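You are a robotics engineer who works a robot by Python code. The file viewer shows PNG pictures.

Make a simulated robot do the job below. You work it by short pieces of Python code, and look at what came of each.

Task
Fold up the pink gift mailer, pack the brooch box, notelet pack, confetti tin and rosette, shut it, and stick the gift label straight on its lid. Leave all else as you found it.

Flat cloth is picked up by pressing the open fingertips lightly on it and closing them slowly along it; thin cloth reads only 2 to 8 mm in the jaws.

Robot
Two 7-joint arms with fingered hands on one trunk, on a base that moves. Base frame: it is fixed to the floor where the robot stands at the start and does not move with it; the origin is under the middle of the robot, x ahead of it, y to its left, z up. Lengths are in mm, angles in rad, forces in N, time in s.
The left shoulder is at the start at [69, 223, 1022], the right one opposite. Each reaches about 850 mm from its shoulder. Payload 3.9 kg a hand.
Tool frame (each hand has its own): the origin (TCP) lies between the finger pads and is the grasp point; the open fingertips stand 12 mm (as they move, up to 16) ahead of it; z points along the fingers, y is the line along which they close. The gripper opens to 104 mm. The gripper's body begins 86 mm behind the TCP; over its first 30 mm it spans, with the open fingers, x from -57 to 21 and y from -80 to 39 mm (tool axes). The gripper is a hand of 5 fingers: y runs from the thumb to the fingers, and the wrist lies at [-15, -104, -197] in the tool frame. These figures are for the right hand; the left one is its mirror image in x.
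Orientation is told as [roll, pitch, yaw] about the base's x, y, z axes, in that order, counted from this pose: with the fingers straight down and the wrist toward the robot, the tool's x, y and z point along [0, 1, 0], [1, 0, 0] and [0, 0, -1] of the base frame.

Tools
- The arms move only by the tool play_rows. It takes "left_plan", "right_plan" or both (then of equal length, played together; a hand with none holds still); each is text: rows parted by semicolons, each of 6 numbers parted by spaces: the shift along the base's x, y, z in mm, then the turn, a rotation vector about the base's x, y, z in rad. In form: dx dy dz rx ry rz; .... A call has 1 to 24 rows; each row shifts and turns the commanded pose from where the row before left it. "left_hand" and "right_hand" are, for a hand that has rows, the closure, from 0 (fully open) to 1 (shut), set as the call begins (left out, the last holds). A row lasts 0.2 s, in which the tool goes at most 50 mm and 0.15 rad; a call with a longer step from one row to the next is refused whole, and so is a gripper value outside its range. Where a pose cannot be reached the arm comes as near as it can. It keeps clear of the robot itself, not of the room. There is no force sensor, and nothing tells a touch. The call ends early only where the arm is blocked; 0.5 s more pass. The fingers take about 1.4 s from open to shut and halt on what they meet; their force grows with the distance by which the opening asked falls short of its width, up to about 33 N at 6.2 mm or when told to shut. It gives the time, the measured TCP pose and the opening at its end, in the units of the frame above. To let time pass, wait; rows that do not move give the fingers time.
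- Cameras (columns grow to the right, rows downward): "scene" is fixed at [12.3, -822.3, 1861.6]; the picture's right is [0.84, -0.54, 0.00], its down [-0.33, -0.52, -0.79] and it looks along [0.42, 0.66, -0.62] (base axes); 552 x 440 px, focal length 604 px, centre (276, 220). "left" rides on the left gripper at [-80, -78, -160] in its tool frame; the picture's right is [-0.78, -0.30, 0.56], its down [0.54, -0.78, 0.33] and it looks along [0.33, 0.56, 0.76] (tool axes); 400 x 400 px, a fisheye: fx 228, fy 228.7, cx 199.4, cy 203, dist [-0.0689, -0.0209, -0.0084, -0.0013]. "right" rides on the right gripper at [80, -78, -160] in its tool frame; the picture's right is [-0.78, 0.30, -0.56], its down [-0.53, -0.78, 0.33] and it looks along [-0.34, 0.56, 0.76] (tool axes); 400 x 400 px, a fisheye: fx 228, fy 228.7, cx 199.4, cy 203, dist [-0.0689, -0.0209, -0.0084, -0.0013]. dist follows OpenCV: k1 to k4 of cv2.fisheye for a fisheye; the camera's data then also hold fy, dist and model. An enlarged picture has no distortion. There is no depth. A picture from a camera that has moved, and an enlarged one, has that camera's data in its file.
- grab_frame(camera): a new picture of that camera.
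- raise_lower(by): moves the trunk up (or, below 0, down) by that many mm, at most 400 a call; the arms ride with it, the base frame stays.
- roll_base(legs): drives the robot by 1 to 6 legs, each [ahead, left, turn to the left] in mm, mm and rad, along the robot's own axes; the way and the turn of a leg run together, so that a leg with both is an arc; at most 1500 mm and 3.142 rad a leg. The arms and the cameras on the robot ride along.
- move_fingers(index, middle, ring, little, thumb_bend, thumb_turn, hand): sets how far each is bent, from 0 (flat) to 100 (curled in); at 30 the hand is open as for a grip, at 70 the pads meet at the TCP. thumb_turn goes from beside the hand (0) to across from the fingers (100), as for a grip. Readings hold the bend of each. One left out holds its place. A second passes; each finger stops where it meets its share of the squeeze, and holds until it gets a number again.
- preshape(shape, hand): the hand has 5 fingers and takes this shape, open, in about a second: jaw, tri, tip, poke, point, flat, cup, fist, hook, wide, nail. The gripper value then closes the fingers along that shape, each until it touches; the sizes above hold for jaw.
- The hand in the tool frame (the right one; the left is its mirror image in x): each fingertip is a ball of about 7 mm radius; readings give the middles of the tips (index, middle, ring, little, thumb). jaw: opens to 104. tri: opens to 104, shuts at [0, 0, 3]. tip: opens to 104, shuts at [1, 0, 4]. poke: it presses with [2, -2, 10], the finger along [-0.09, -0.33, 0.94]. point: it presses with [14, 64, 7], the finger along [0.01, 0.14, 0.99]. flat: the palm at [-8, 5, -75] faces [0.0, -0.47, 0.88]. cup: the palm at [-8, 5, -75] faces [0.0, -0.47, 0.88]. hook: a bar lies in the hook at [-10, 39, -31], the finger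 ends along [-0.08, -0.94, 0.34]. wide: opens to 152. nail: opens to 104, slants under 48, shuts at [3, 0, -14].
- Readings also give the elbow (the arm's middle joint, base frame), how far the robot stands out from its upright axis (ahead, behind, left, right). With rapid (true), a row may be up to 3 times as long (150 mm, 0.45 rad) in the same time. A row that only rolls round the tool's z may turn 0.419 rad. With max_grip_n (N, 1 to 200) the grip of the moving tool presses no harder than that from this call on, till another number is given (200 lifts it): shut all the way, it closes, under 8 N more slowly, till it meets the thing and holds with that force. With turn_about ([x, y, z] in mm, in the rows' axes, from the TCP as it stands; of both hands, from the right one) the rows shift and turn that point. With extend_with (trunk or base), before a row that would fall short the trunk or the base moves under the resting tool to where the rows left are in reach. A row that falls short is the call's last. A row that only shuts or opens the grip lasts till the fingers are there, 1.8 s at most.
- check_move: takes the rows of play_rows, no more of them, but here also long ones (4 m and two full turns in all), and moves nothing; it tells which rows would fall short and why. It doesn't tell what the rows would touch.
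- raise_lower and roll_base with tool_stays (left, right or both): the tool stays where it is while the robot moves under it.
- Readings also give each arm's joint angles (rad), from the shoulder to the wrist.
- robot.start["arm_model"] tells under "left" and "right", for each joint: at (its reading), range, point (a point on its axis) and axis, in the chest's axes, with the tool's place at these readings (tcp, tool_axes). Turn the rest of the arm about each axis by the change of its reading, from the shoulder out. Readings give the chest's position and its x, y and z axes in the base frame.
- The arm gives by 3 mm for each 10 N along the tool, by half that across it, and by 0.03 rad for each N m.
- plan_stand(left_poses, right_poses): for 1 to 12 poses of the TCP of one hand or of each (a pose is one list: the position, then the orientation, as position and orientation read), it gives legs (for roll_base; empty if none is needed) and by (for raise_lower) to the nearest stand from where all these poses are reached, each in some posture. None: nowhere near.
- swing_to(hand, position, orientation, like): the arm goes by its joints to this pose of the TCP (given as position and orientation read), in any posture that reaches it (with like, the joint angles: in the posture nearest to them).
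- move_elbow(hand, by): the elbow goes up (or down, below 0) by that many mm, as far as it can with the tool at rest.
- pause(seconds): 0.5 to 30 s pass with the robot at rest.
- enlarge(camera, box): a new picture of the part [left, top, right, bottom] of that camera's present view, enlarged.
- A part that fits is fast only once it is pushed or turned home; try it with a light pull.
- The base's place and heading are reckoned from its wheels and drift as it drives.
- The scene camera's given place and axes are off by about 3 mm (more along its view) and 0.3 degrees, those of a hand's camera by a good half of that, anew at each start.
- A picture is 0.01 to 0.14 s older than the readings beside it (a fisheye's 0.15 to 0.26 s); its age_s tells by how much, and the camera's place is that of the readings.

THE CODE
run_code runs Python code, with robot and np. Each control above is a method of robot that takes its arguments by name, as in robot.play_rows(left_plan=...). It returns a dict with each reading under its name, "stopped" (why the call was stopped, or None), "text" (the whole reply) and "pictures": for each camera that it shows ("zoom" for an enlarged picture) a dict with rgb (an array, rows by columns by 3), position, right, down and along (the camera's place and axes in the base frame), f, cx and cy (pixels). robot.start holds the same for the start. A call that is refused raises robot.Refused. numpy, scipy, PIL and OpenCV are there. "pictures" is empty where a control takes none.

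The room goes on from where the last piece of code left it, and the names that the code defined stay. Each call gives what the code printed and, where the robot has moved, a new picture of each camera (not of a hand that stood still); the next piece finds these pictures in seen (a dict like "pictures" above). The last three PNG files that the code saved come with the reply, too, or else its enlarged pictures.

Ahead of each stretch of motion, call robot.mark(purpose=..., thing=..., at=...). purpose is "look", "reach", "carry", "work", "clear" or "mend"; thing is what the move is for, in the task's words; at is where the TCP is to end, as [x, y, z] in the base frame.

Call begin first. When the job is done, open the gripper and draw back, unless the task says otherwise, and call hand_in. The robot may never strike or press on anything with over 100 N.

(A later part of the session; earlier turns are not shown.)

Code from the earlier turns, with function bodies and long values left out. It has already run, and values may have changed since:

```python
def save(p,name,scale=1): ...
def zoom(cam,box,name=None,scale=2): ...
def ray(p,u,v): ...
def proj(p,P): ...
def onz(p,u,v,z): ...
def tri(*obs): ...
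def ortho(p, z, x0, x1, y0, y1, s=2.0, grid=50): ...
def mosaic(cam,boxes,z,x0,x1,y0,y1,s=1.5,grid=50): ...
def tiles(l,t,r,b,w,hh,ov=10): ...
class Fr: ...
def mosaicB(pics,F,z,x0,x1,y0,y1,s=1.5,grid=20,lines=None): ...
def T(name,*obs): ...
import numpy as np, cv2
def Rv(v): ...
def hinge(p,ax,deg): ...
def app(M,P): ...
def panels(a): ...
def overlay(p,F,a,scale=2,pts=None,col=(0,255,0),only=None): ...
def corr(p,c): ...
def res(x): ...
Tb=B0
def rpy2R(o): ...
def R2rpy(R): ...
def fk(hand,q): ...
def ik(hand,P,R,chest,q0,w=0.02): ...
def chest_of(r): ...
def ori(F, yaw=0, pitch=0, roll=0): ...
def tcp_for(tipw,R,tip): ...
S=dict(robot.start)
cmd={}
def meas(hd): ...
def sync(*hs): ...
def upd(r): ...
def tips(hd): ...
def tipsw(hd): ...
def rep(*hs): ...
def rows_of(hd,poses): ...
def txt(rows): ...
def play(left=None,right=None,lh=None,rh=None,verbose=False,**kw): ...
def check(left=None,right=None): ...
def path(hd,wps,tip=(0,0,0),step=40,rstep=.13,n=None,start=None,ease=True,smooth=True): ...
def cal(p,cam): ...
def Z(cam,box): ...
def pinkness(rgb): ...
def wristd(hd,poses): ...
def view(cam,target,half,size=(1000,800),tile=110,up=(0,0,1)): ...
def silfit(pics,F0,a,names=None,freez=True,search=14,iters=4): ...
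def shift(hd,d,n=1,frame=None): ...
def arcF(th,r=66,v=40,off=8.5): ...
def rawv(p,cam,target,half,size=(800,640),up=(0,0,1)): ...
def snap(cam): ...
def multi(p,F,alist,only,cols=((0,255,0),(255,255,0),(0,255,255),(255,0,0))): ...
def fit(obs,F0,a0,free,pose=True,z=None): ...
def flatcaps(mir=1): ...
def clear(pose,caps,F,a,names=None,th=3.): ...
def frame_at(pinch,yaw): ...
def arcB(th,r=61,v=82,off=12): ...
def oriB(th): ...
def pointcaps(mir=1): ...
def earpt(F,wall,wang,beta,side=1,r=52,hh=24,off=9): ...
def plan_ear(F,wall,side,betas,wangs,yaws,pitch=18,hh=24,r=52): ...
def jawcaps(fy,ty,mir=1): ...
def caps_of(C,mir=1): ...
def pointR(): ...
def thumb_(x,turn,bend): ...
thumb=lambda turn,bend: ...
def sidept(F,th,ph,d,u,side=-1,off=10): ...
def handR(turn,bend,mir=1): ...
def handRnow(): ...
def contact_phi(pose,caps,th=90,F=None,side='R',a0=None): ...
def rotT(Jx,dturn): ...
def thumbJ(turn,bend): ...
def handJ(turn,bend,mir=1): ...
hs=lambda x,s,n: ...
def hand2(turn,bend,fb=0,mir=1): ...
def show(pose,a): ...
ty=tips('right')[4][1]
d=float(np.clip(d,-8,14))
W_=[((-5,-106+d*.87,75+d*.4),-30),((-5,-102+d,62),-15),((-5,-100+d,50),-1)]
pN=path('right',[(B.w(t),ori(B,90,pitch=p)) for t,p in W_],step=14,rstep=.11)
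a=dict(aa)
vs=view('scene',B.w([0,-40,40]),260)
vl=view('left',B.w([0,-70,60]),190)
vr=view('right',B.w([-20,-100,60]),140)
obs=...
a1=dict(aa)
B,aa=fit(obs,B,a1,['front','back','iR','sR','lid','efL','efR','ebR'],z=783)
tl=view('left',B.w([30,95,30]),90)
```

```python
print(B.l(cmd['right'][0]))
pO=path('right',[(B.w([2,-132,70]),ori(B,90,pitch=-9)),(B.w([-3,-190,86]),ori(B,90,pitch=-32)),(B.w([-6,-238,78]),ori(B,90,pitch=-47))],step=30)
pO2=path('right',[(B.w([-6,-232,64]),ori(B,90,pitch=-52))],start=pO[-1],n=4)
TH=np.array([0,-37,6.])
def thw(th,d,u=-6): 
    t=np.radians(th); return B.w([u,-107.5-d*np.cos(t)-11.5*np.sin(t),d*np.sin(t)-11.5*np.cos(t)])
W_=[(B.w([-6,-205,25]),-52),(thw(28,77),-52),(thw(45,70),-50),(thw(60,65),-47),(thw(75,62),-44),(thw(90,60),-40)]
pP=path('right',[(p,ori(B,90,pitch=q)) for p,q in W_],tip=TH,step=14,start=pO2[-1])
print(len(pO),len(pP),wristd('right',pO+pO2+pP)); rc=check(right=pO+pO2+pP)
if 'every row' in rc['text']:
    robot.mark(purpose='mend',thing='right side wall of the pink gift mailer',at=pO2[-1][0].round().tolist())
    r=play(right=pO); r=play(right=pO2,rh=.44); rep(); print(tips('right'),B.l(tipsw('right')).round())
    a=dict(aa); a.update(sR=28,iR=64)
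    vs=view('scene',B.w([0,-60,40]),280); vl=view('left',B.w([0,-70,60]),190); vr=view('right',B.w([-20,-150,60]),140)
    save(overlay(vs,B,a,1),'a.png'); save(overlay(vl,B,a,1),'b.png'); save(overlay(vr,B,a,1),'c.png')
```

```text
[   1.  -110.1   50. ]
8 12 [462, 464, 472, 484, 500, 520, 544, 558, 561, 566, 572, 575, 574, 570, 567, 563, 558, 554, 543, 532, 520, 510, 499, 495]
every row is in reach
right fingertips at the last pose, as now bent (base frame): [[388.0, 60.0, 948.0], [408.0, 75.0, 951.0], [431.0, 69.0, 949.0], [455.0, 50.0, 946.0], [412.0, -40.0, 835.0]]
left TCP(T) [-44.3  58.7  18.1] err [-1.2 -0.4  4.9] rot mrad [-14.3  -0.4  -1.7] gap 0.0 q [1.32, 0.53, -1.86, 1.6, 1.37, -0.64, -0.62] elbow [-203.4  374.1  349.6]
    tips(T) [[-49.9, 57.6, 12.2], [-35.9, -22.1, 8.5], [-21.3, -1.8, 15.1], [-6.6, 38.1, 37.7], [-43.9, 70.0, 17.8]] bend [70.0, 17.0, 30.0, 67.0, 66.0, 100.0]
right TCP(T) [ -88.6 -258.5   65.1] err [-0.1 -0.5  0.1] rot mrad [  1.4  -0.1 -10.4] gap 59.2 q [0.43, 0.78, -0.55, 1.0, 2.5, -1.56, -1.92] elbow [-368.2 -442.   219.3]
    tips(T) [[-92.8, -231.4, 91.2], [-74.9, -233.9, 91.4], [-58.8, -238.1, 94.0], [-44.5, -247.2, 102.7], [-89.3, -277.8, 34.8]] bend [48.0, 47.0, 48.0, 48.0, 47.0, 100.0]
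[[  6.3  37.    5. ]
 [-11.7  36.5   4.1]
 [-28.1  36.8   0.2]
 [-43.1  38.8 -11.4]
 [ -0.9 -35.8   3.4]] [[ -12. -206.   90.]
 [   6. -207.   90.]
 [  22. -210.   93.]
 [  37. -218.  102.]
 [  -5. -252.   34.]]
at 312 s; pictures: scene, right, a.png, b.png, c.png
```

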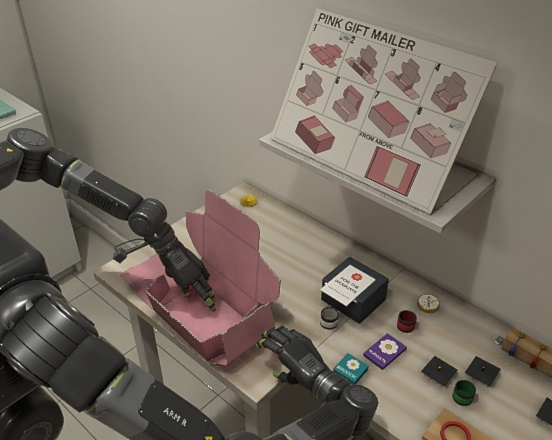

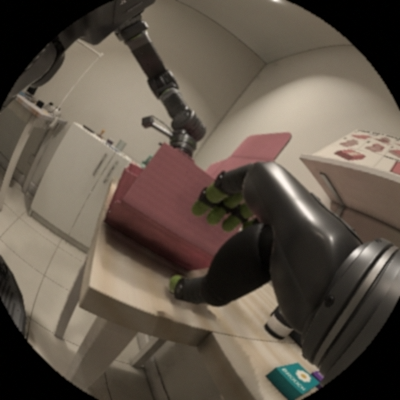

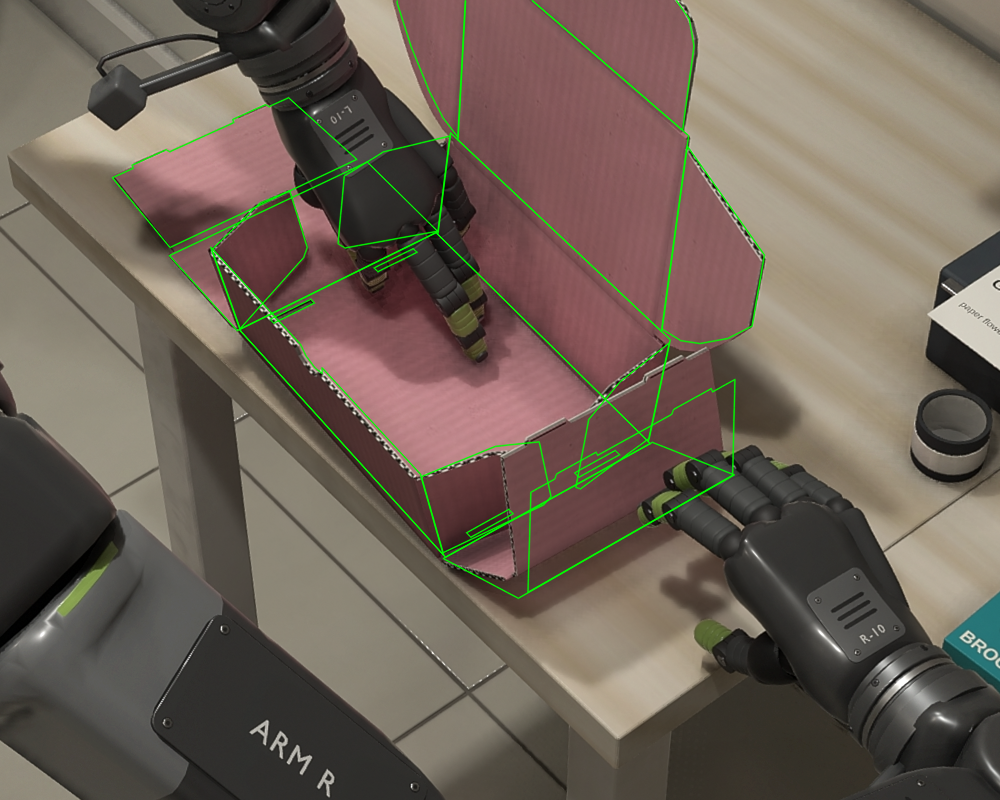

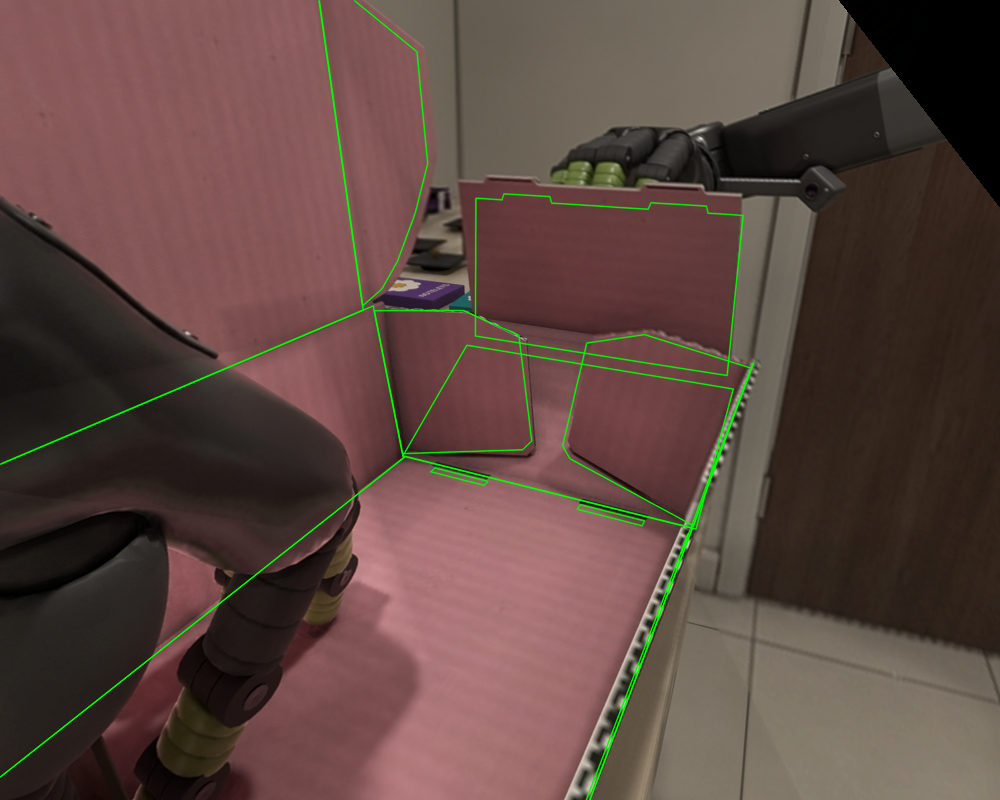

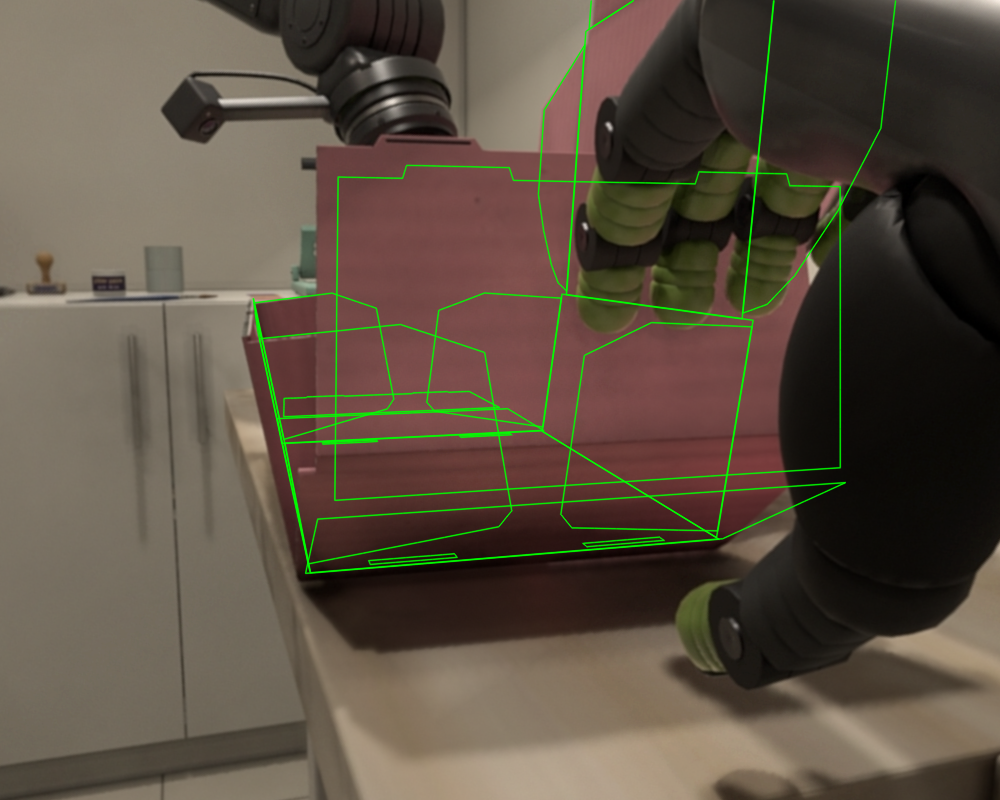

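```python
TH=np.array([0,-36,4.])
W_=[(B.w([-6,-200,31]),-52),(thw(38,72),-52),(thw(50,68),-50),(thw(62,64),-47),(thw(76,62),-44),(thw(89,60),-40)]
pP=path('right',[(p,ori(B,90,pitch=q)) for p,q in W_],tip=TH,step=15)
robot.mark(purpose='work',thing='right side wall of the pink gift mailer',at=pP[-1][0].round().tolist())
r=play(right=pP); rep(); print(tips('right'),B.l(tipsw('right')).round())
a=dict(aa); a.update(sR=89,iR=72,efR=89,ebR=89)
vs=view('scene',B.w([0,-40,40]),260); vl=view('left',B.w([0,-70,60]),190); vr=view('right',B.w([-20,-100,60]),140)
save(overlay(vs,B,a,1),'a.png'); save(overlay(vl,B,a,1),'b.png'); save(overlay(vr,B,a,1),'c.png')
```

```text
left TCP(T) [-44.3  58.9  17.9] err [-1.2 -0.2  4.7] rot mrad [-17.3  -1.2  -1.9] gap 0.0 q [1.32, 0.53, -1.86, 1.6, 1.37, -0.64, -0.62] elbow [-205.4  375.1  348.3]
    tips(T) [[-49.9, 57.8, 12.0], [-36.0, -21.9, 8.6], [-21.4, -1.6, 15.1], [-6.7, 38.4, 37.6], [-44.0, 70.2, 17.5]] bend [70.0, 17.0, 30.0, 67.0, 66.0, 100.0]
right TCP(T) [ -78.  -121.9   87.6] err [ 0.9 -0.6  0.6] rot mrad [-0.3 -2.3 -9.4] gap 59.2 q [0.49, 0.77, -0.72, 1.48, 2.26, -1.05, -1.58] elbow [-356.4 -437.   223.3]
    tips(T) [[-81.8, -90.0, 107.5], [-64.6, -92.6, 107.7], [-47.8, -95.9, 111.2], [-33.3, -103.0, 121.4], [-80.8, -148.5, 61.9]] bend [48.0, 48.0, 48.0, 48.0, 47.0, 99.0]
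[[  6.3  37.    5. ]
 [-11.   36.1   4.1]
 [-28.1  36.8   0.2]
 [-43.1  38.8 -11.4]
 [  0.8 -37.    2.5]] [[ -11.  -64.  107.]
 [   6.  -65.  107.]
 [  23.  -67.  110.]
 [  38.  -74.  120.]
 [  -6. -122.   61.]]
at 314 s; pictures: scene, right, a.png, b.png, c.png
```

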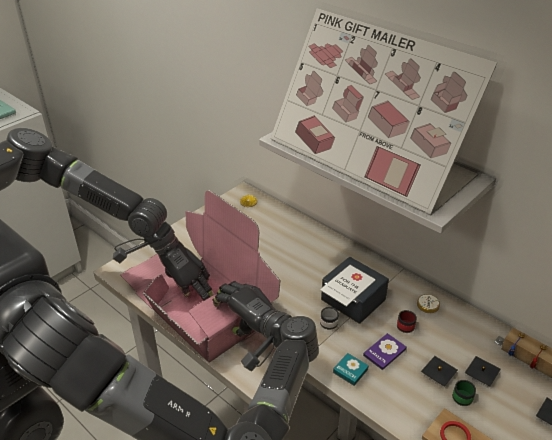

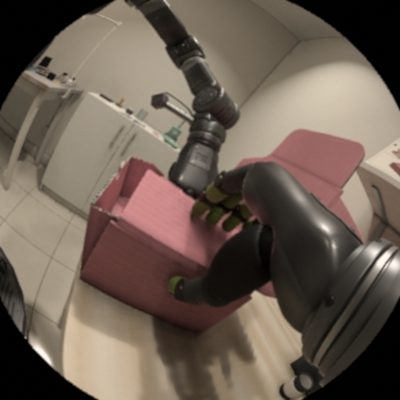

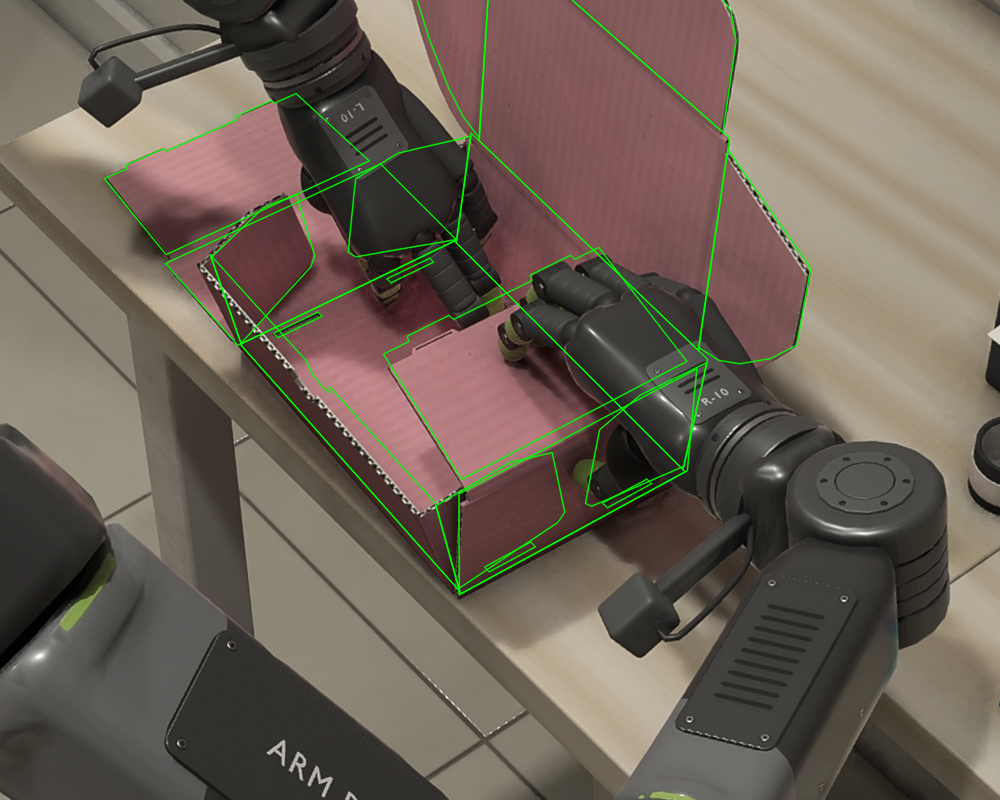

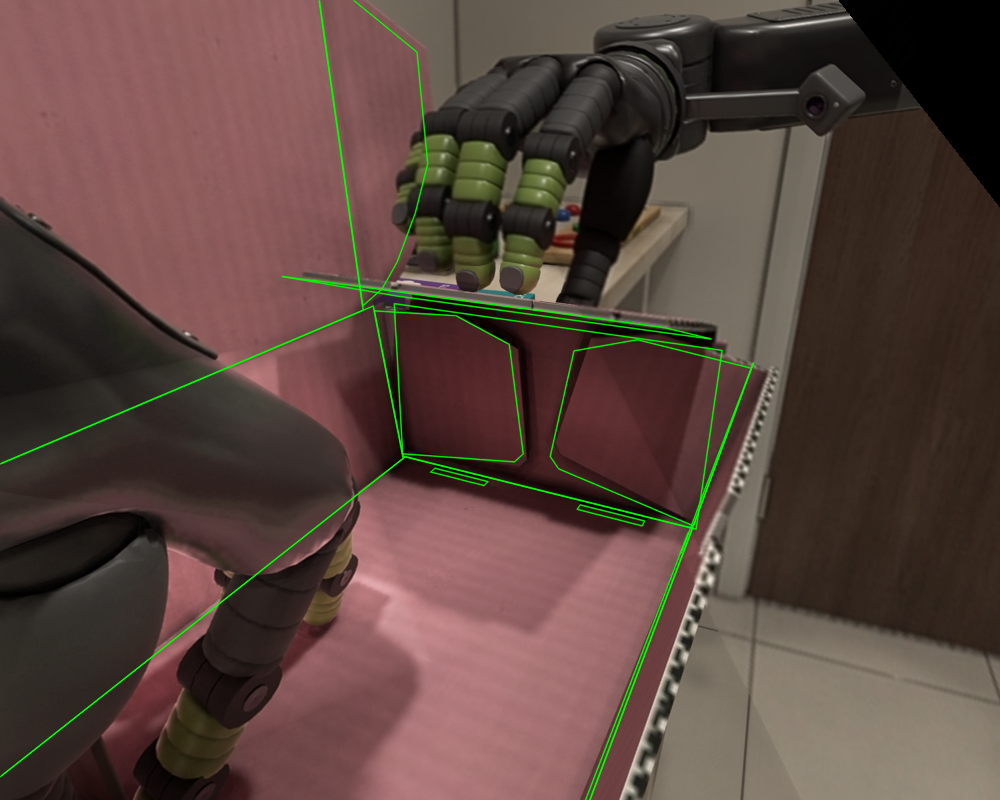

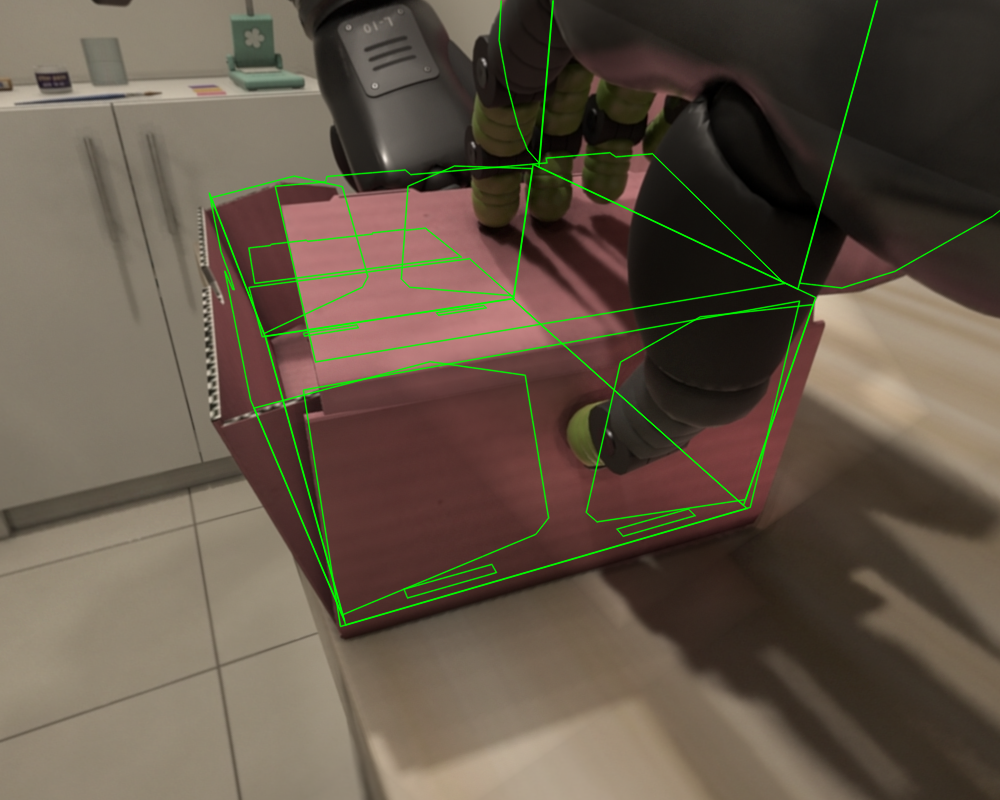

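```python
W_=[((-6,-118.5,57),-28),((-6,-118.5,52),-17),((-6,-118.5,48),-9)]
pQ=path('right',[(B.w(p),ori(B,90,pitch=q)) for p,q in W_],tip=TH,step=15,rstep=.1); print(len(pQ))
robot.mark(purpose='work',thing='right inner side wall of the pink gift mailer',at=pQ[-1][0].round().tolist())
r=play(right=pQ); rep(); print(tips('right'),B.l(tipsw('right')).round())
a=dict(aa); a.update(sR=89,iR=122,efR=89,ebR=89,front=75)
vs=view('scene',B.w([0,-40,40]),260); vl=view('left',B.w([0,-70,60]),190); vr=view('right',B.w([-40,-100,60]),110)
save(overlay(vs,B,a,1),'a.png'); save(overlay(vl,B,a,1),'b.png'); save(vr,'c.png')
```

```text
7
left TCP(T) [-44.5  59.   17.9] err [-1.4 -0.1  4.7] rot mrad [-14.3  -1.4   0.1] gap 0.0 q [1.32, 0.53, -1.86, 1.6, 1.37, -0.64, -0.62] elbow [-207.4  376.   352.2]
    tips(T) [[-50.1, 57.9, 12.0], [-36.2, -23.5, 9.8], [-21.4, -1.4, 14.9], [-6.8, 38.6, 37.5], [-44.2, 70.3, 17.6]] bend [70.0, 17.0, 30.0, 67.0, 66.0, 100.0]
right TCP(T) [ -75.9 -108.9   62.1] err [2.2 1.  3.5] rot mrad [  8.7 -16.5  -8. ] gap 59.0 q [0.79, 0.78, -1.06, 1.67, 1.66, -0.96, -0.96] elbow [-304.4 -438.3  266.1]
    tips(T) [[-79.3, -71.2, 63.2], [-61.9, -72.8, 65.5], [-45.1, -74.9, 68.5], [-30.4, -76.0, 80.5], [-78.2, -144.7, 52.5]] bend [48.0, 48.0, 48.0, 48.0, 47.0, 100.0]
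[[  6.3  37.    5. ]
 [-11.2  37.1   3. ]
 [-28.1  36.8   0.2]
 [-43.1  38.8 -11.4]
 [ -0.3 -36.9   3.5]] [[ -10.  -45.   62.]
 [   8.  -45.   64.]
 [  24.  -46.   67.]
 [  39.  -46.   79.]
 [  -4. -118.   52.]]
at 316 s; pictures: scene, right, a.png, b.png, c.png
```

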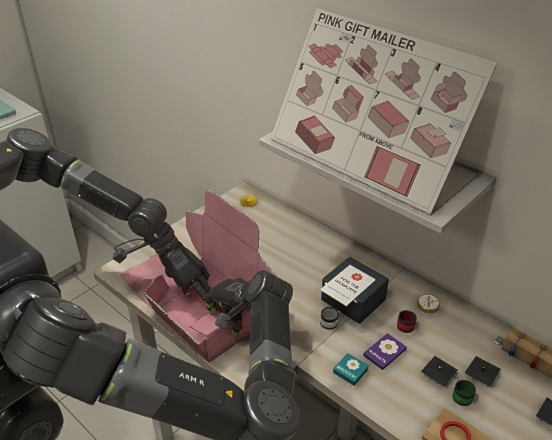

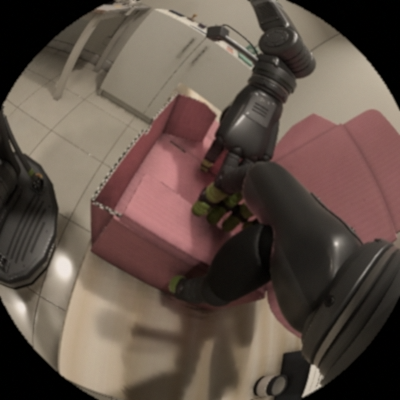

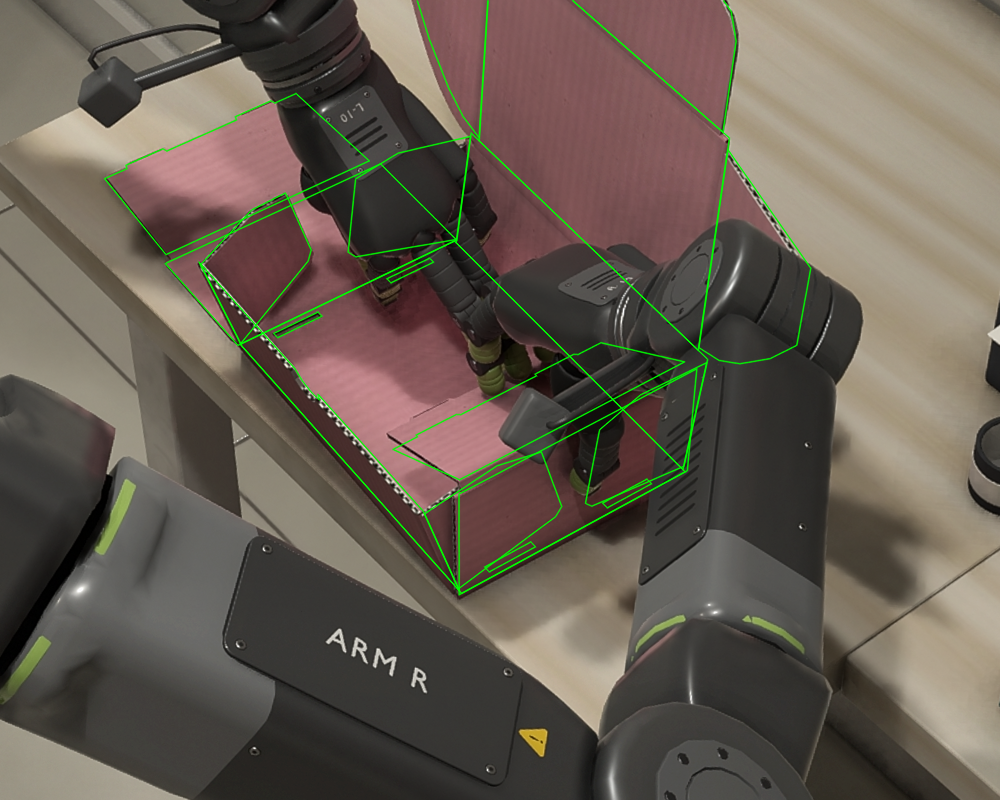

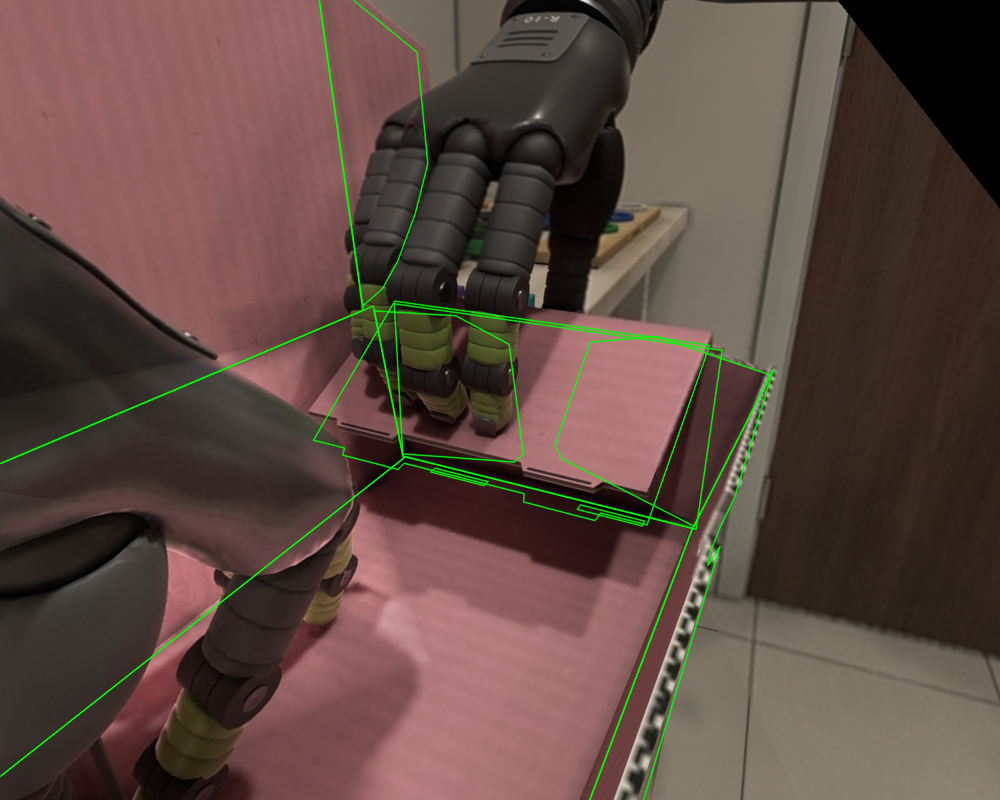

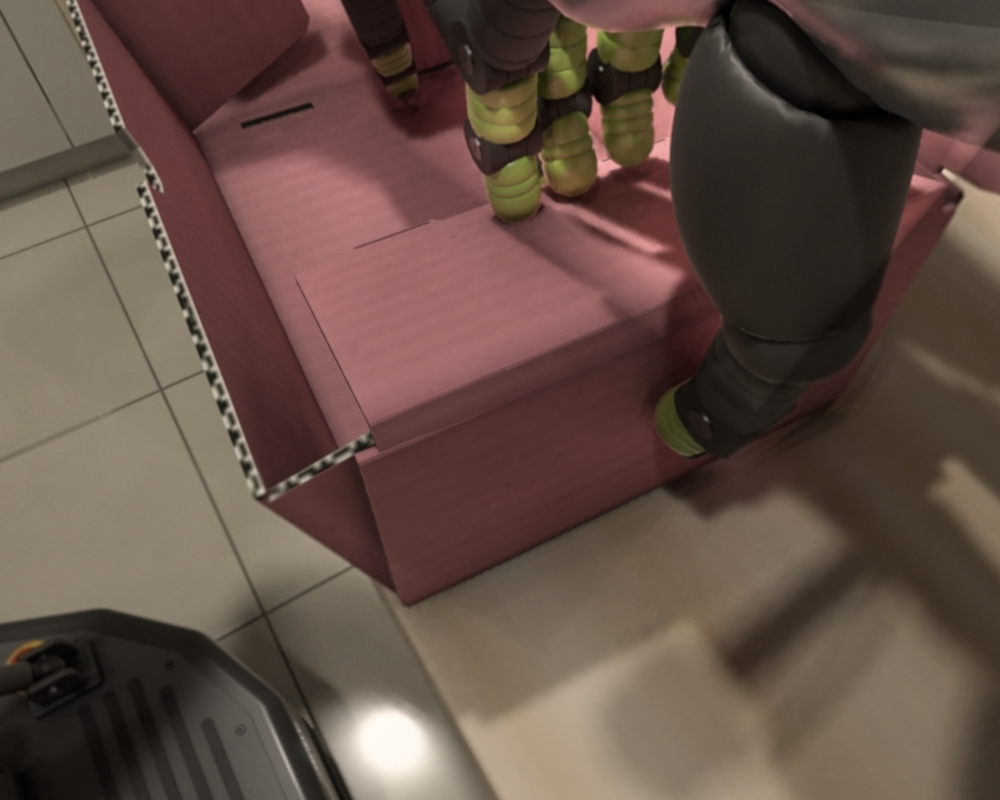

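```python
print(B.l(cmd['right'][0]))
r=play(right=path('right',[(B.w([-6,-88.5,47]),ori(B,90,pitch=-3))],n=2),max_grip_n=18); rep('right')
r=play(right=path('right',[(B.w([-6,-95.5,37]),ori(B,90,pitch=0))],n=3),rh=.56); rep('right')
r=play(right=[cmd['right']]*2,rh=.69); rep(); print(tips('right'),B.l(tipsw('right')).round())
a=dict(aa); a.update(sR=89,iR=155,efR=89,ebR=89,front=75)
vs=view('scene',B.w([0,-40,40]),260); vl=view('left',B.w([0,-90,45]),140); vr=view('right',B.w([-40,-100,60]),110)
save(overlay(vs,B,a,1),'a.png'); save(overlay(vl,B,a,1),'b.png'); save(vr,'c.png')
```

```text
[ -6.  -83.6  57.6]
right TCP(T) [ -75.  -109.3   62.2] err [ 3.4  5.6 14.2] rot mrad [ 35.7 -27.7  -9.2] gap 60.9 q [0.83, 0.77, -1.1, 1.69, 1.57, -0.98, -0.87] elbow [-296.2 -436.6  269.8]
    tips(T) [[-77.6, -72.0, 61.5], [-61.3, -70.3, 61.8], [-44.2, -74.9, 66.0], [-29.5, -75.2, 78.1], [-77.5, -145.6, 55.4]] bend [47.0, 46.0, 48.0, 48.0, 47.0, 100.0]
right TCP(T) [ -75.5 -112.4   61.6] err [ 3.4  9.4 23.6] rot mrad [ 69.6 -36.   -2.6] gap 58.7 q [0.84, 0.77, -1.1, 1.68, 1.56, -0.99, -0.87] elbow [-294.3 -435.7  272.8]
    tips(T) [[-78.9, -71.2, 60.5], [-62.1, -71.4, 64.0], [-46.3, -79.7, 65.2], [-30.9, -80.9, 77.4], [-77.9, -143.5, 56.3]] bend [44.0, 44.0, 49.0, 50.0, 51.0, 100.0]
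left TCP(T) [-45.6  58.7  16.3] err [-2.5 -0.4  3.1] rot mrad [-11.6  -5.5   0.4] gap 0.0 q [1.32, 0.52, -1.86, 1.59, 1.36, -0.64, -0.62] elbow [-202.9  372.1  350.3]
    tips(T) [[-51.2, 57.6, 10.4], [-36.3, -23.4, 7.4], [-22.5, -1.7, 13.2], [-8.0, 38.2, 36.0], [-45.3, 70.0, 16.0]] bend [70.0, 16.0, 30.0, 67.0, 66.0, 100.0]
right TCP(T) [ -75.5 -112.4   61.6] err [ 3.4  9.4 23.6] rot mrad [ 70.4 -39.1  -1.7] gap 58.8 q [0.84, 0.77, -1.1, 1.68, 1.56, -0.99, -0.87] elbow [-294.3 -435.7  272.8]
    tips(T) [[-79.0, -71.2, 60.6], [-62.1, -71.4, 64.1], [-46.3, -79.7, 65.4], [-31.0, -80.9, 77.6], [-77.9, -143.5, 56.3]] bend [44.0, 44.0, 49.0, 50.0, 51.0, 100.0]
[[  6.5  40.7   3.8]
 [-10.4  42.    0.9]
 [-26.8  34.9  -0.3]
 [-42.6  35.7 -12. ]
 [  0.3 -31.4   3. ]] [[ -10.  -45.   60.]
 [   7.  -44.   63.]
 [  24.  -51.   64.]
 [  39.  -51.   77.]
 [  -3. -117.   55.]]
at 319 s; pictures: scene, right, a.png, b.png, c.png
```

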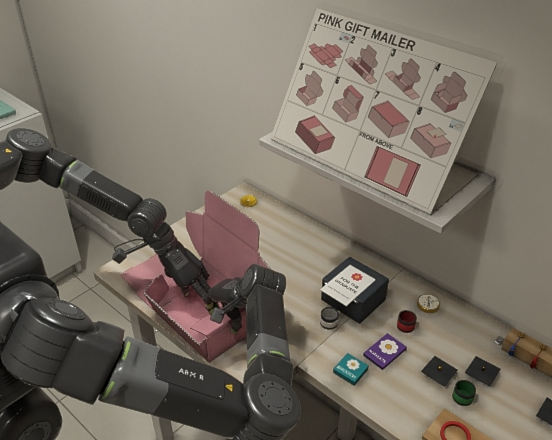

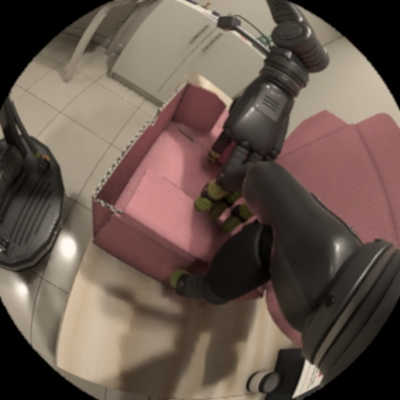

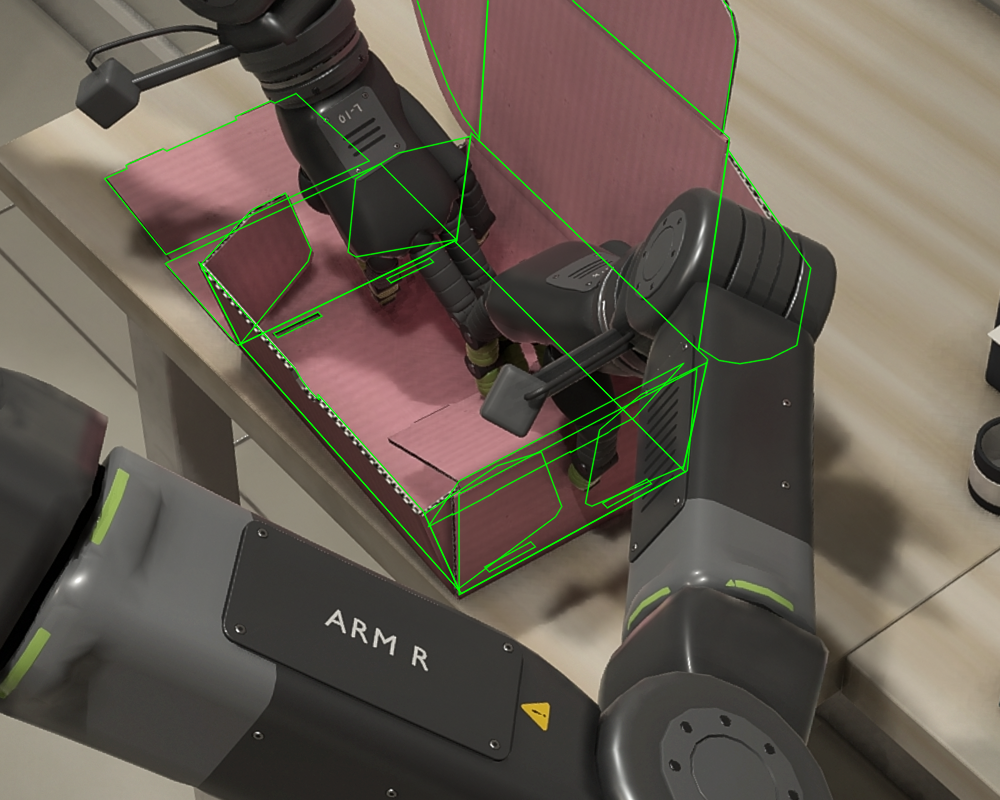

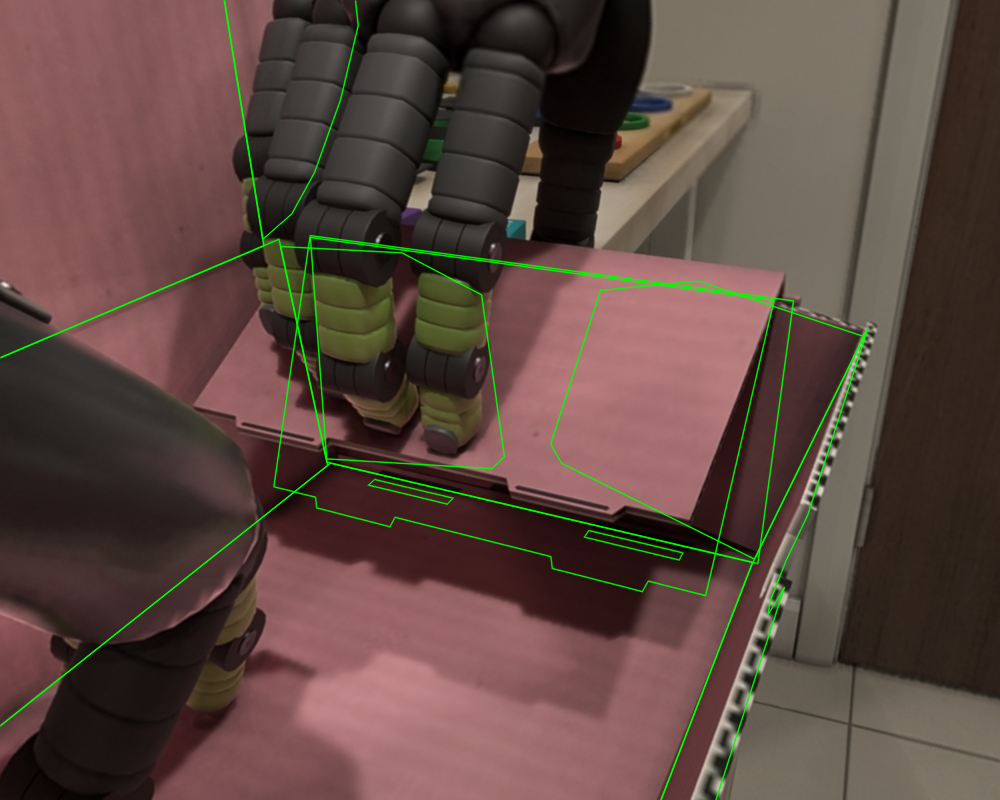

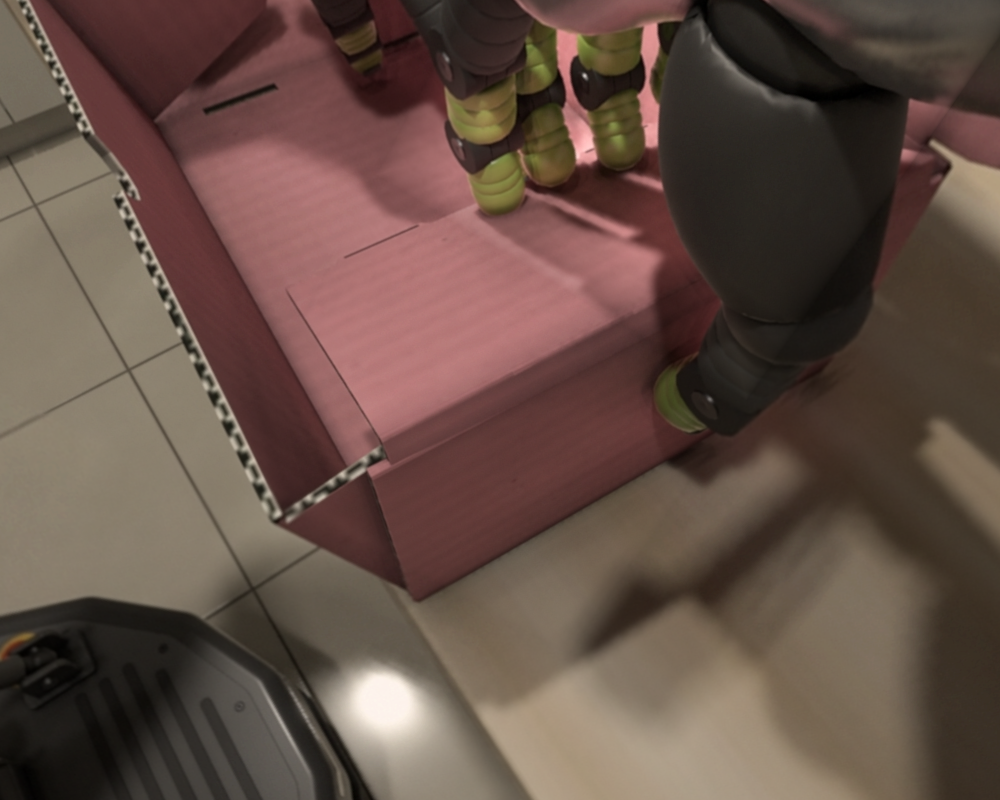

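```python
robot.mark(purpose='mend',thing='right inner side wall of the pink gift mailer',at=B.w([-6,-84,62]).round().tolist())
r=play(right=path('right',[(B.w([-6,-84,62]),ori(B,90,pitch=-11))],n=3),rh=.44); rep(); print(B.l(tipsw('right')).round())
tl=view('left',B.w([-60,-105,72]),45); tr=view('right',B.w([-66,-106,76]),32); ts=view('scene',B.w([-66,-106,70]),55)
save(tl,'a.png'); save(tr,'b.png'); save(ts,'c.png')
```

```text
left TCP(T) [-45.5  58.4  17.5] err [-2.4 -0.7  4.3] rot mrad [-15.2   0.7  -0.5] gap 0.0 q [1.32, 0.53, -1.86, 1.6, 1.37, -0.64, -0.62] elbow [-203.9  374.9  351.1]
    tips(T) [[-51.1, 57.3, 11.6], [-36.8, -24.8, 8.4], [-22.5, -2.1, 14.5], [-7.8, 37.9, 37.1], [-45.2, 69.7, 17.2]] bend [70.0, 16.0, 30.0, 67.0, 66.0, 100.0]
right TCP(T) [ -78.  -108.8   64.2] err [0.1 1.6 1.2] rot mrad [  2.1 -12.9  -7.9] gap 57.4 q [0.77, 0.79, -1.04, 1.67, 1.69, -0.95, -1.0] elbow [-308.4 -441.4  264.6]
    tips(T) [[-80.9, -72.8, 67.1], [-63.6, -75.1, 66.9], [-47.4, -74.5, 71.9], [-32.2, -77.0, 83.3], [-82.2, -145.6, 53.2]] bend [49.0, 48.0, 47.0, 48.0, 47.0, 100.0]
[[ -11.  -47.   66.]
 [   6.  -48.   66.]
 [  22.  -46.   71.]
 [  37.  -47.   82.]
 [  -8. -119.   52.]]
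at 320 s; pictures: scene, right, a.png, b.png, c.png
```

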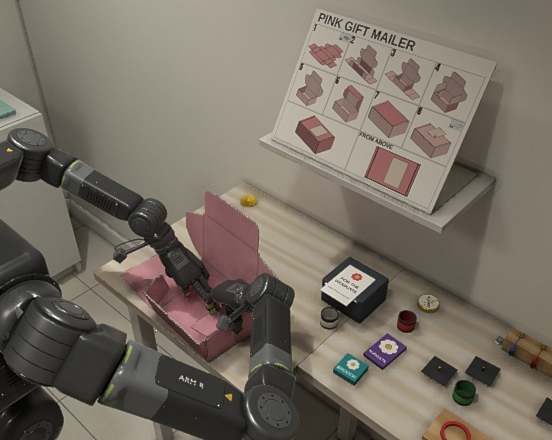

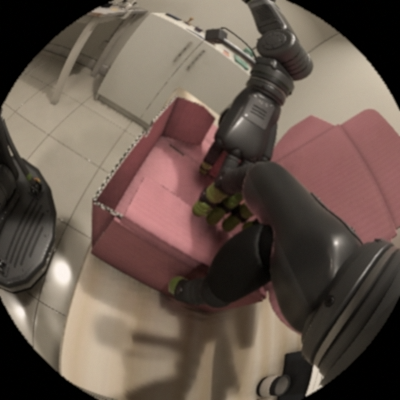

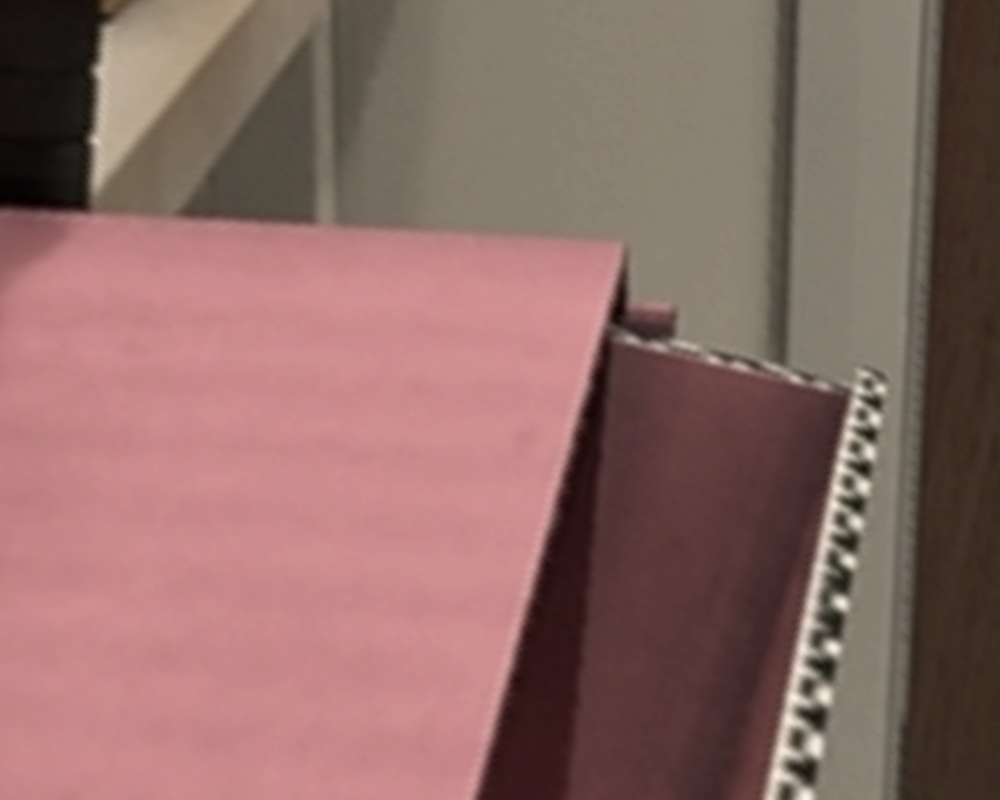

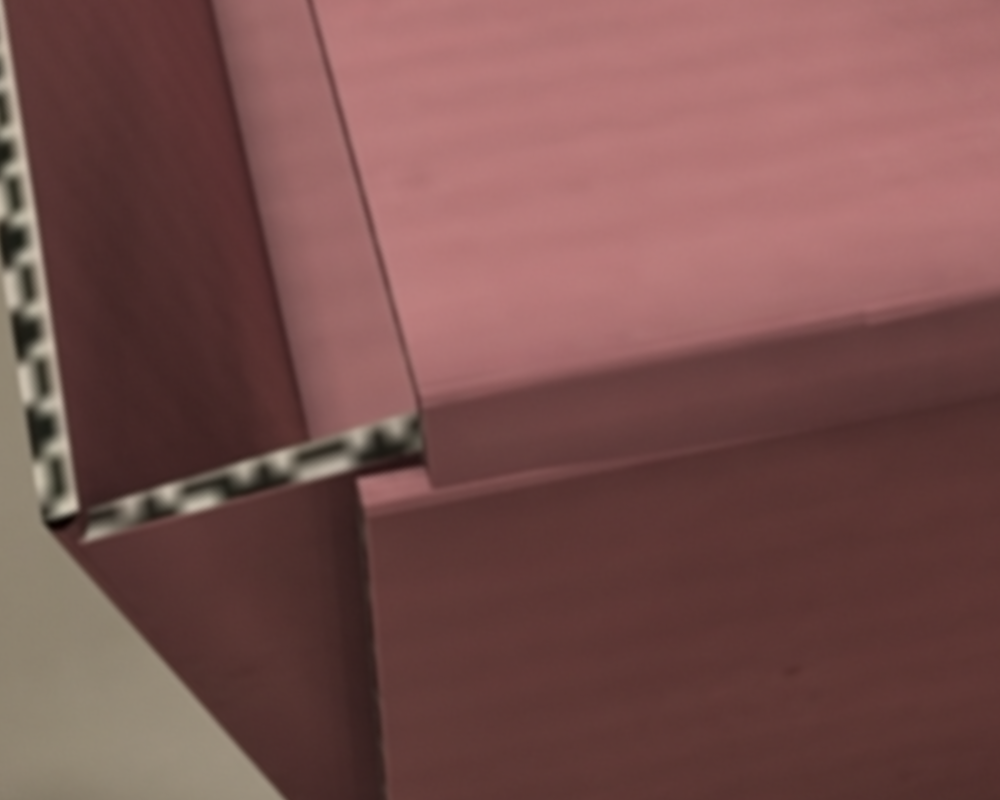

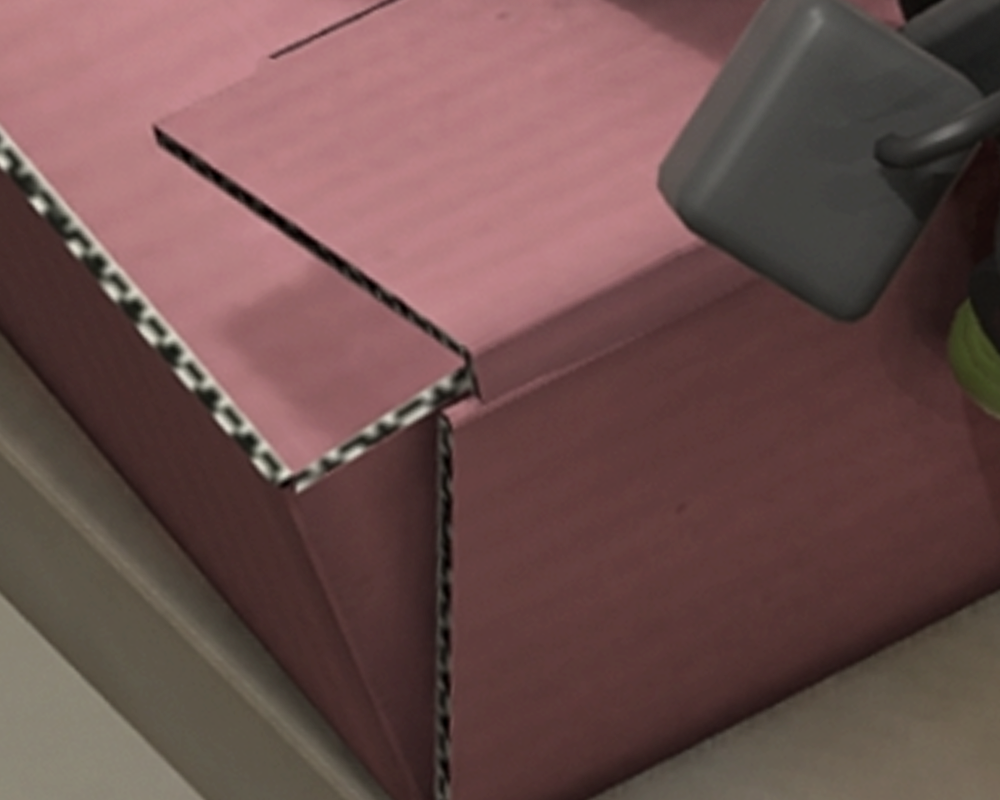

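```python
def err(hd): return float(np.linalg.norm(meas(hd)[0]-cmd[hd][0]))
def earpin(F,wall,wang,beta,r,hh,side=1): return earpt(F,wall,wang,beta,side=side,r=r,hh=hh,off=1.5)
print(B.l(cmd['left'][0]))
Pc,Rc=cmd['left']
p1=path('left',[(Pc+[0,0,4.],ori(B,-89,pitch=3,roll=13))],n=2)
tgt=earpin(B,'front',74.5,76,48,26); print(B.l(tgt))
p2=path('left',[(Pc+B.R@[-2,10,22],ori(B,-88,pitch=1,roll=11)),(tgt+B.R@[14,-2,4],ori(B,-84,roll=8)),(tgt,ori(B,-82,roll=6))],start=p1[-1],step=14)
print(len(p2)); rc=check(left=p1+p2)
robot.mark(purpose='mend',thing='front wall of the pink gift mailer',at=tgt.round().tolist())
r=play(left=p1); r=play(left=[cmd['left']]*2+p2,lh=.55); rep()
a=dict(aa); a.update(sR=89,iR=115,efR=89,ebR=89,front=74.5,back=75,ebL=80)
vs=view('scene',B.w([0,0,40]),260); vl=view('left',B.w([-20,100,45]),120); vr=view('right',B.w([-20,20,50]),190)
save(overlay(vs,B,a,1),'a.png'); save(overlay(vl,B,a,1),'b.png'); save(overlay(vr,B,a,1),'c.png')
```

```text
[17.  87.5 12.2]
[-33.9 118.8  37.4]
7
every row is in reach
left fingertips at the last pose, as now bent (base frame): [[335.0, 206.0, 817.0], [379.0, 137.0, 825.0], [385.0, 163.0, 824.0], [383.0, 210.0, 838.0], [335.0, 220.0, 819.0]]
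left TCP(T) [-93.5  93.5  38.7] err [-1.8 -0.4  0.3] rot mrad [ 1.7  3.8 -2.5] gap 48.3 q [1.28, 0.76, -1.81, 1.78, 1.54, -0.58, -0.63] elbow [-249.8  436.8  356.2]
    tips(T) [[-97.1, 62.6, 35.2], [-80.4, 63.2, 35.7], [-63.8, 64.5, 41.4], [-49.5, 63.4, 54.9], [-95.6, 124.8, 34.9]] bend [52.0, 52.0, 52.0, 52.0, 51.0, 100.0]
right TCP(T) [ -78.9 -111.3   63.9] err [-0.8 -1.   0.9] rot mrad [  0.2 -10.8  -7.6] gap 57.5 q [0.76, 0.79, -1.04, 1.67, 1.69, -0.95, -1.0] elbow [-309.5 -441.6  262.6]
    tips(T) [[-82.4, -74.7, 66.9], [-64.9, -76.3, 67.9], [-48.3, -77.0, 71.5], [-33.1, -79.5, 82.9], [-81.7, -145.8, 54.1]] bend [47.0, 48.0, 47.0, 48.0, 50.0, 100.0]
at 327 s; pictures: scene, left, a.png, b.png, c.png
```

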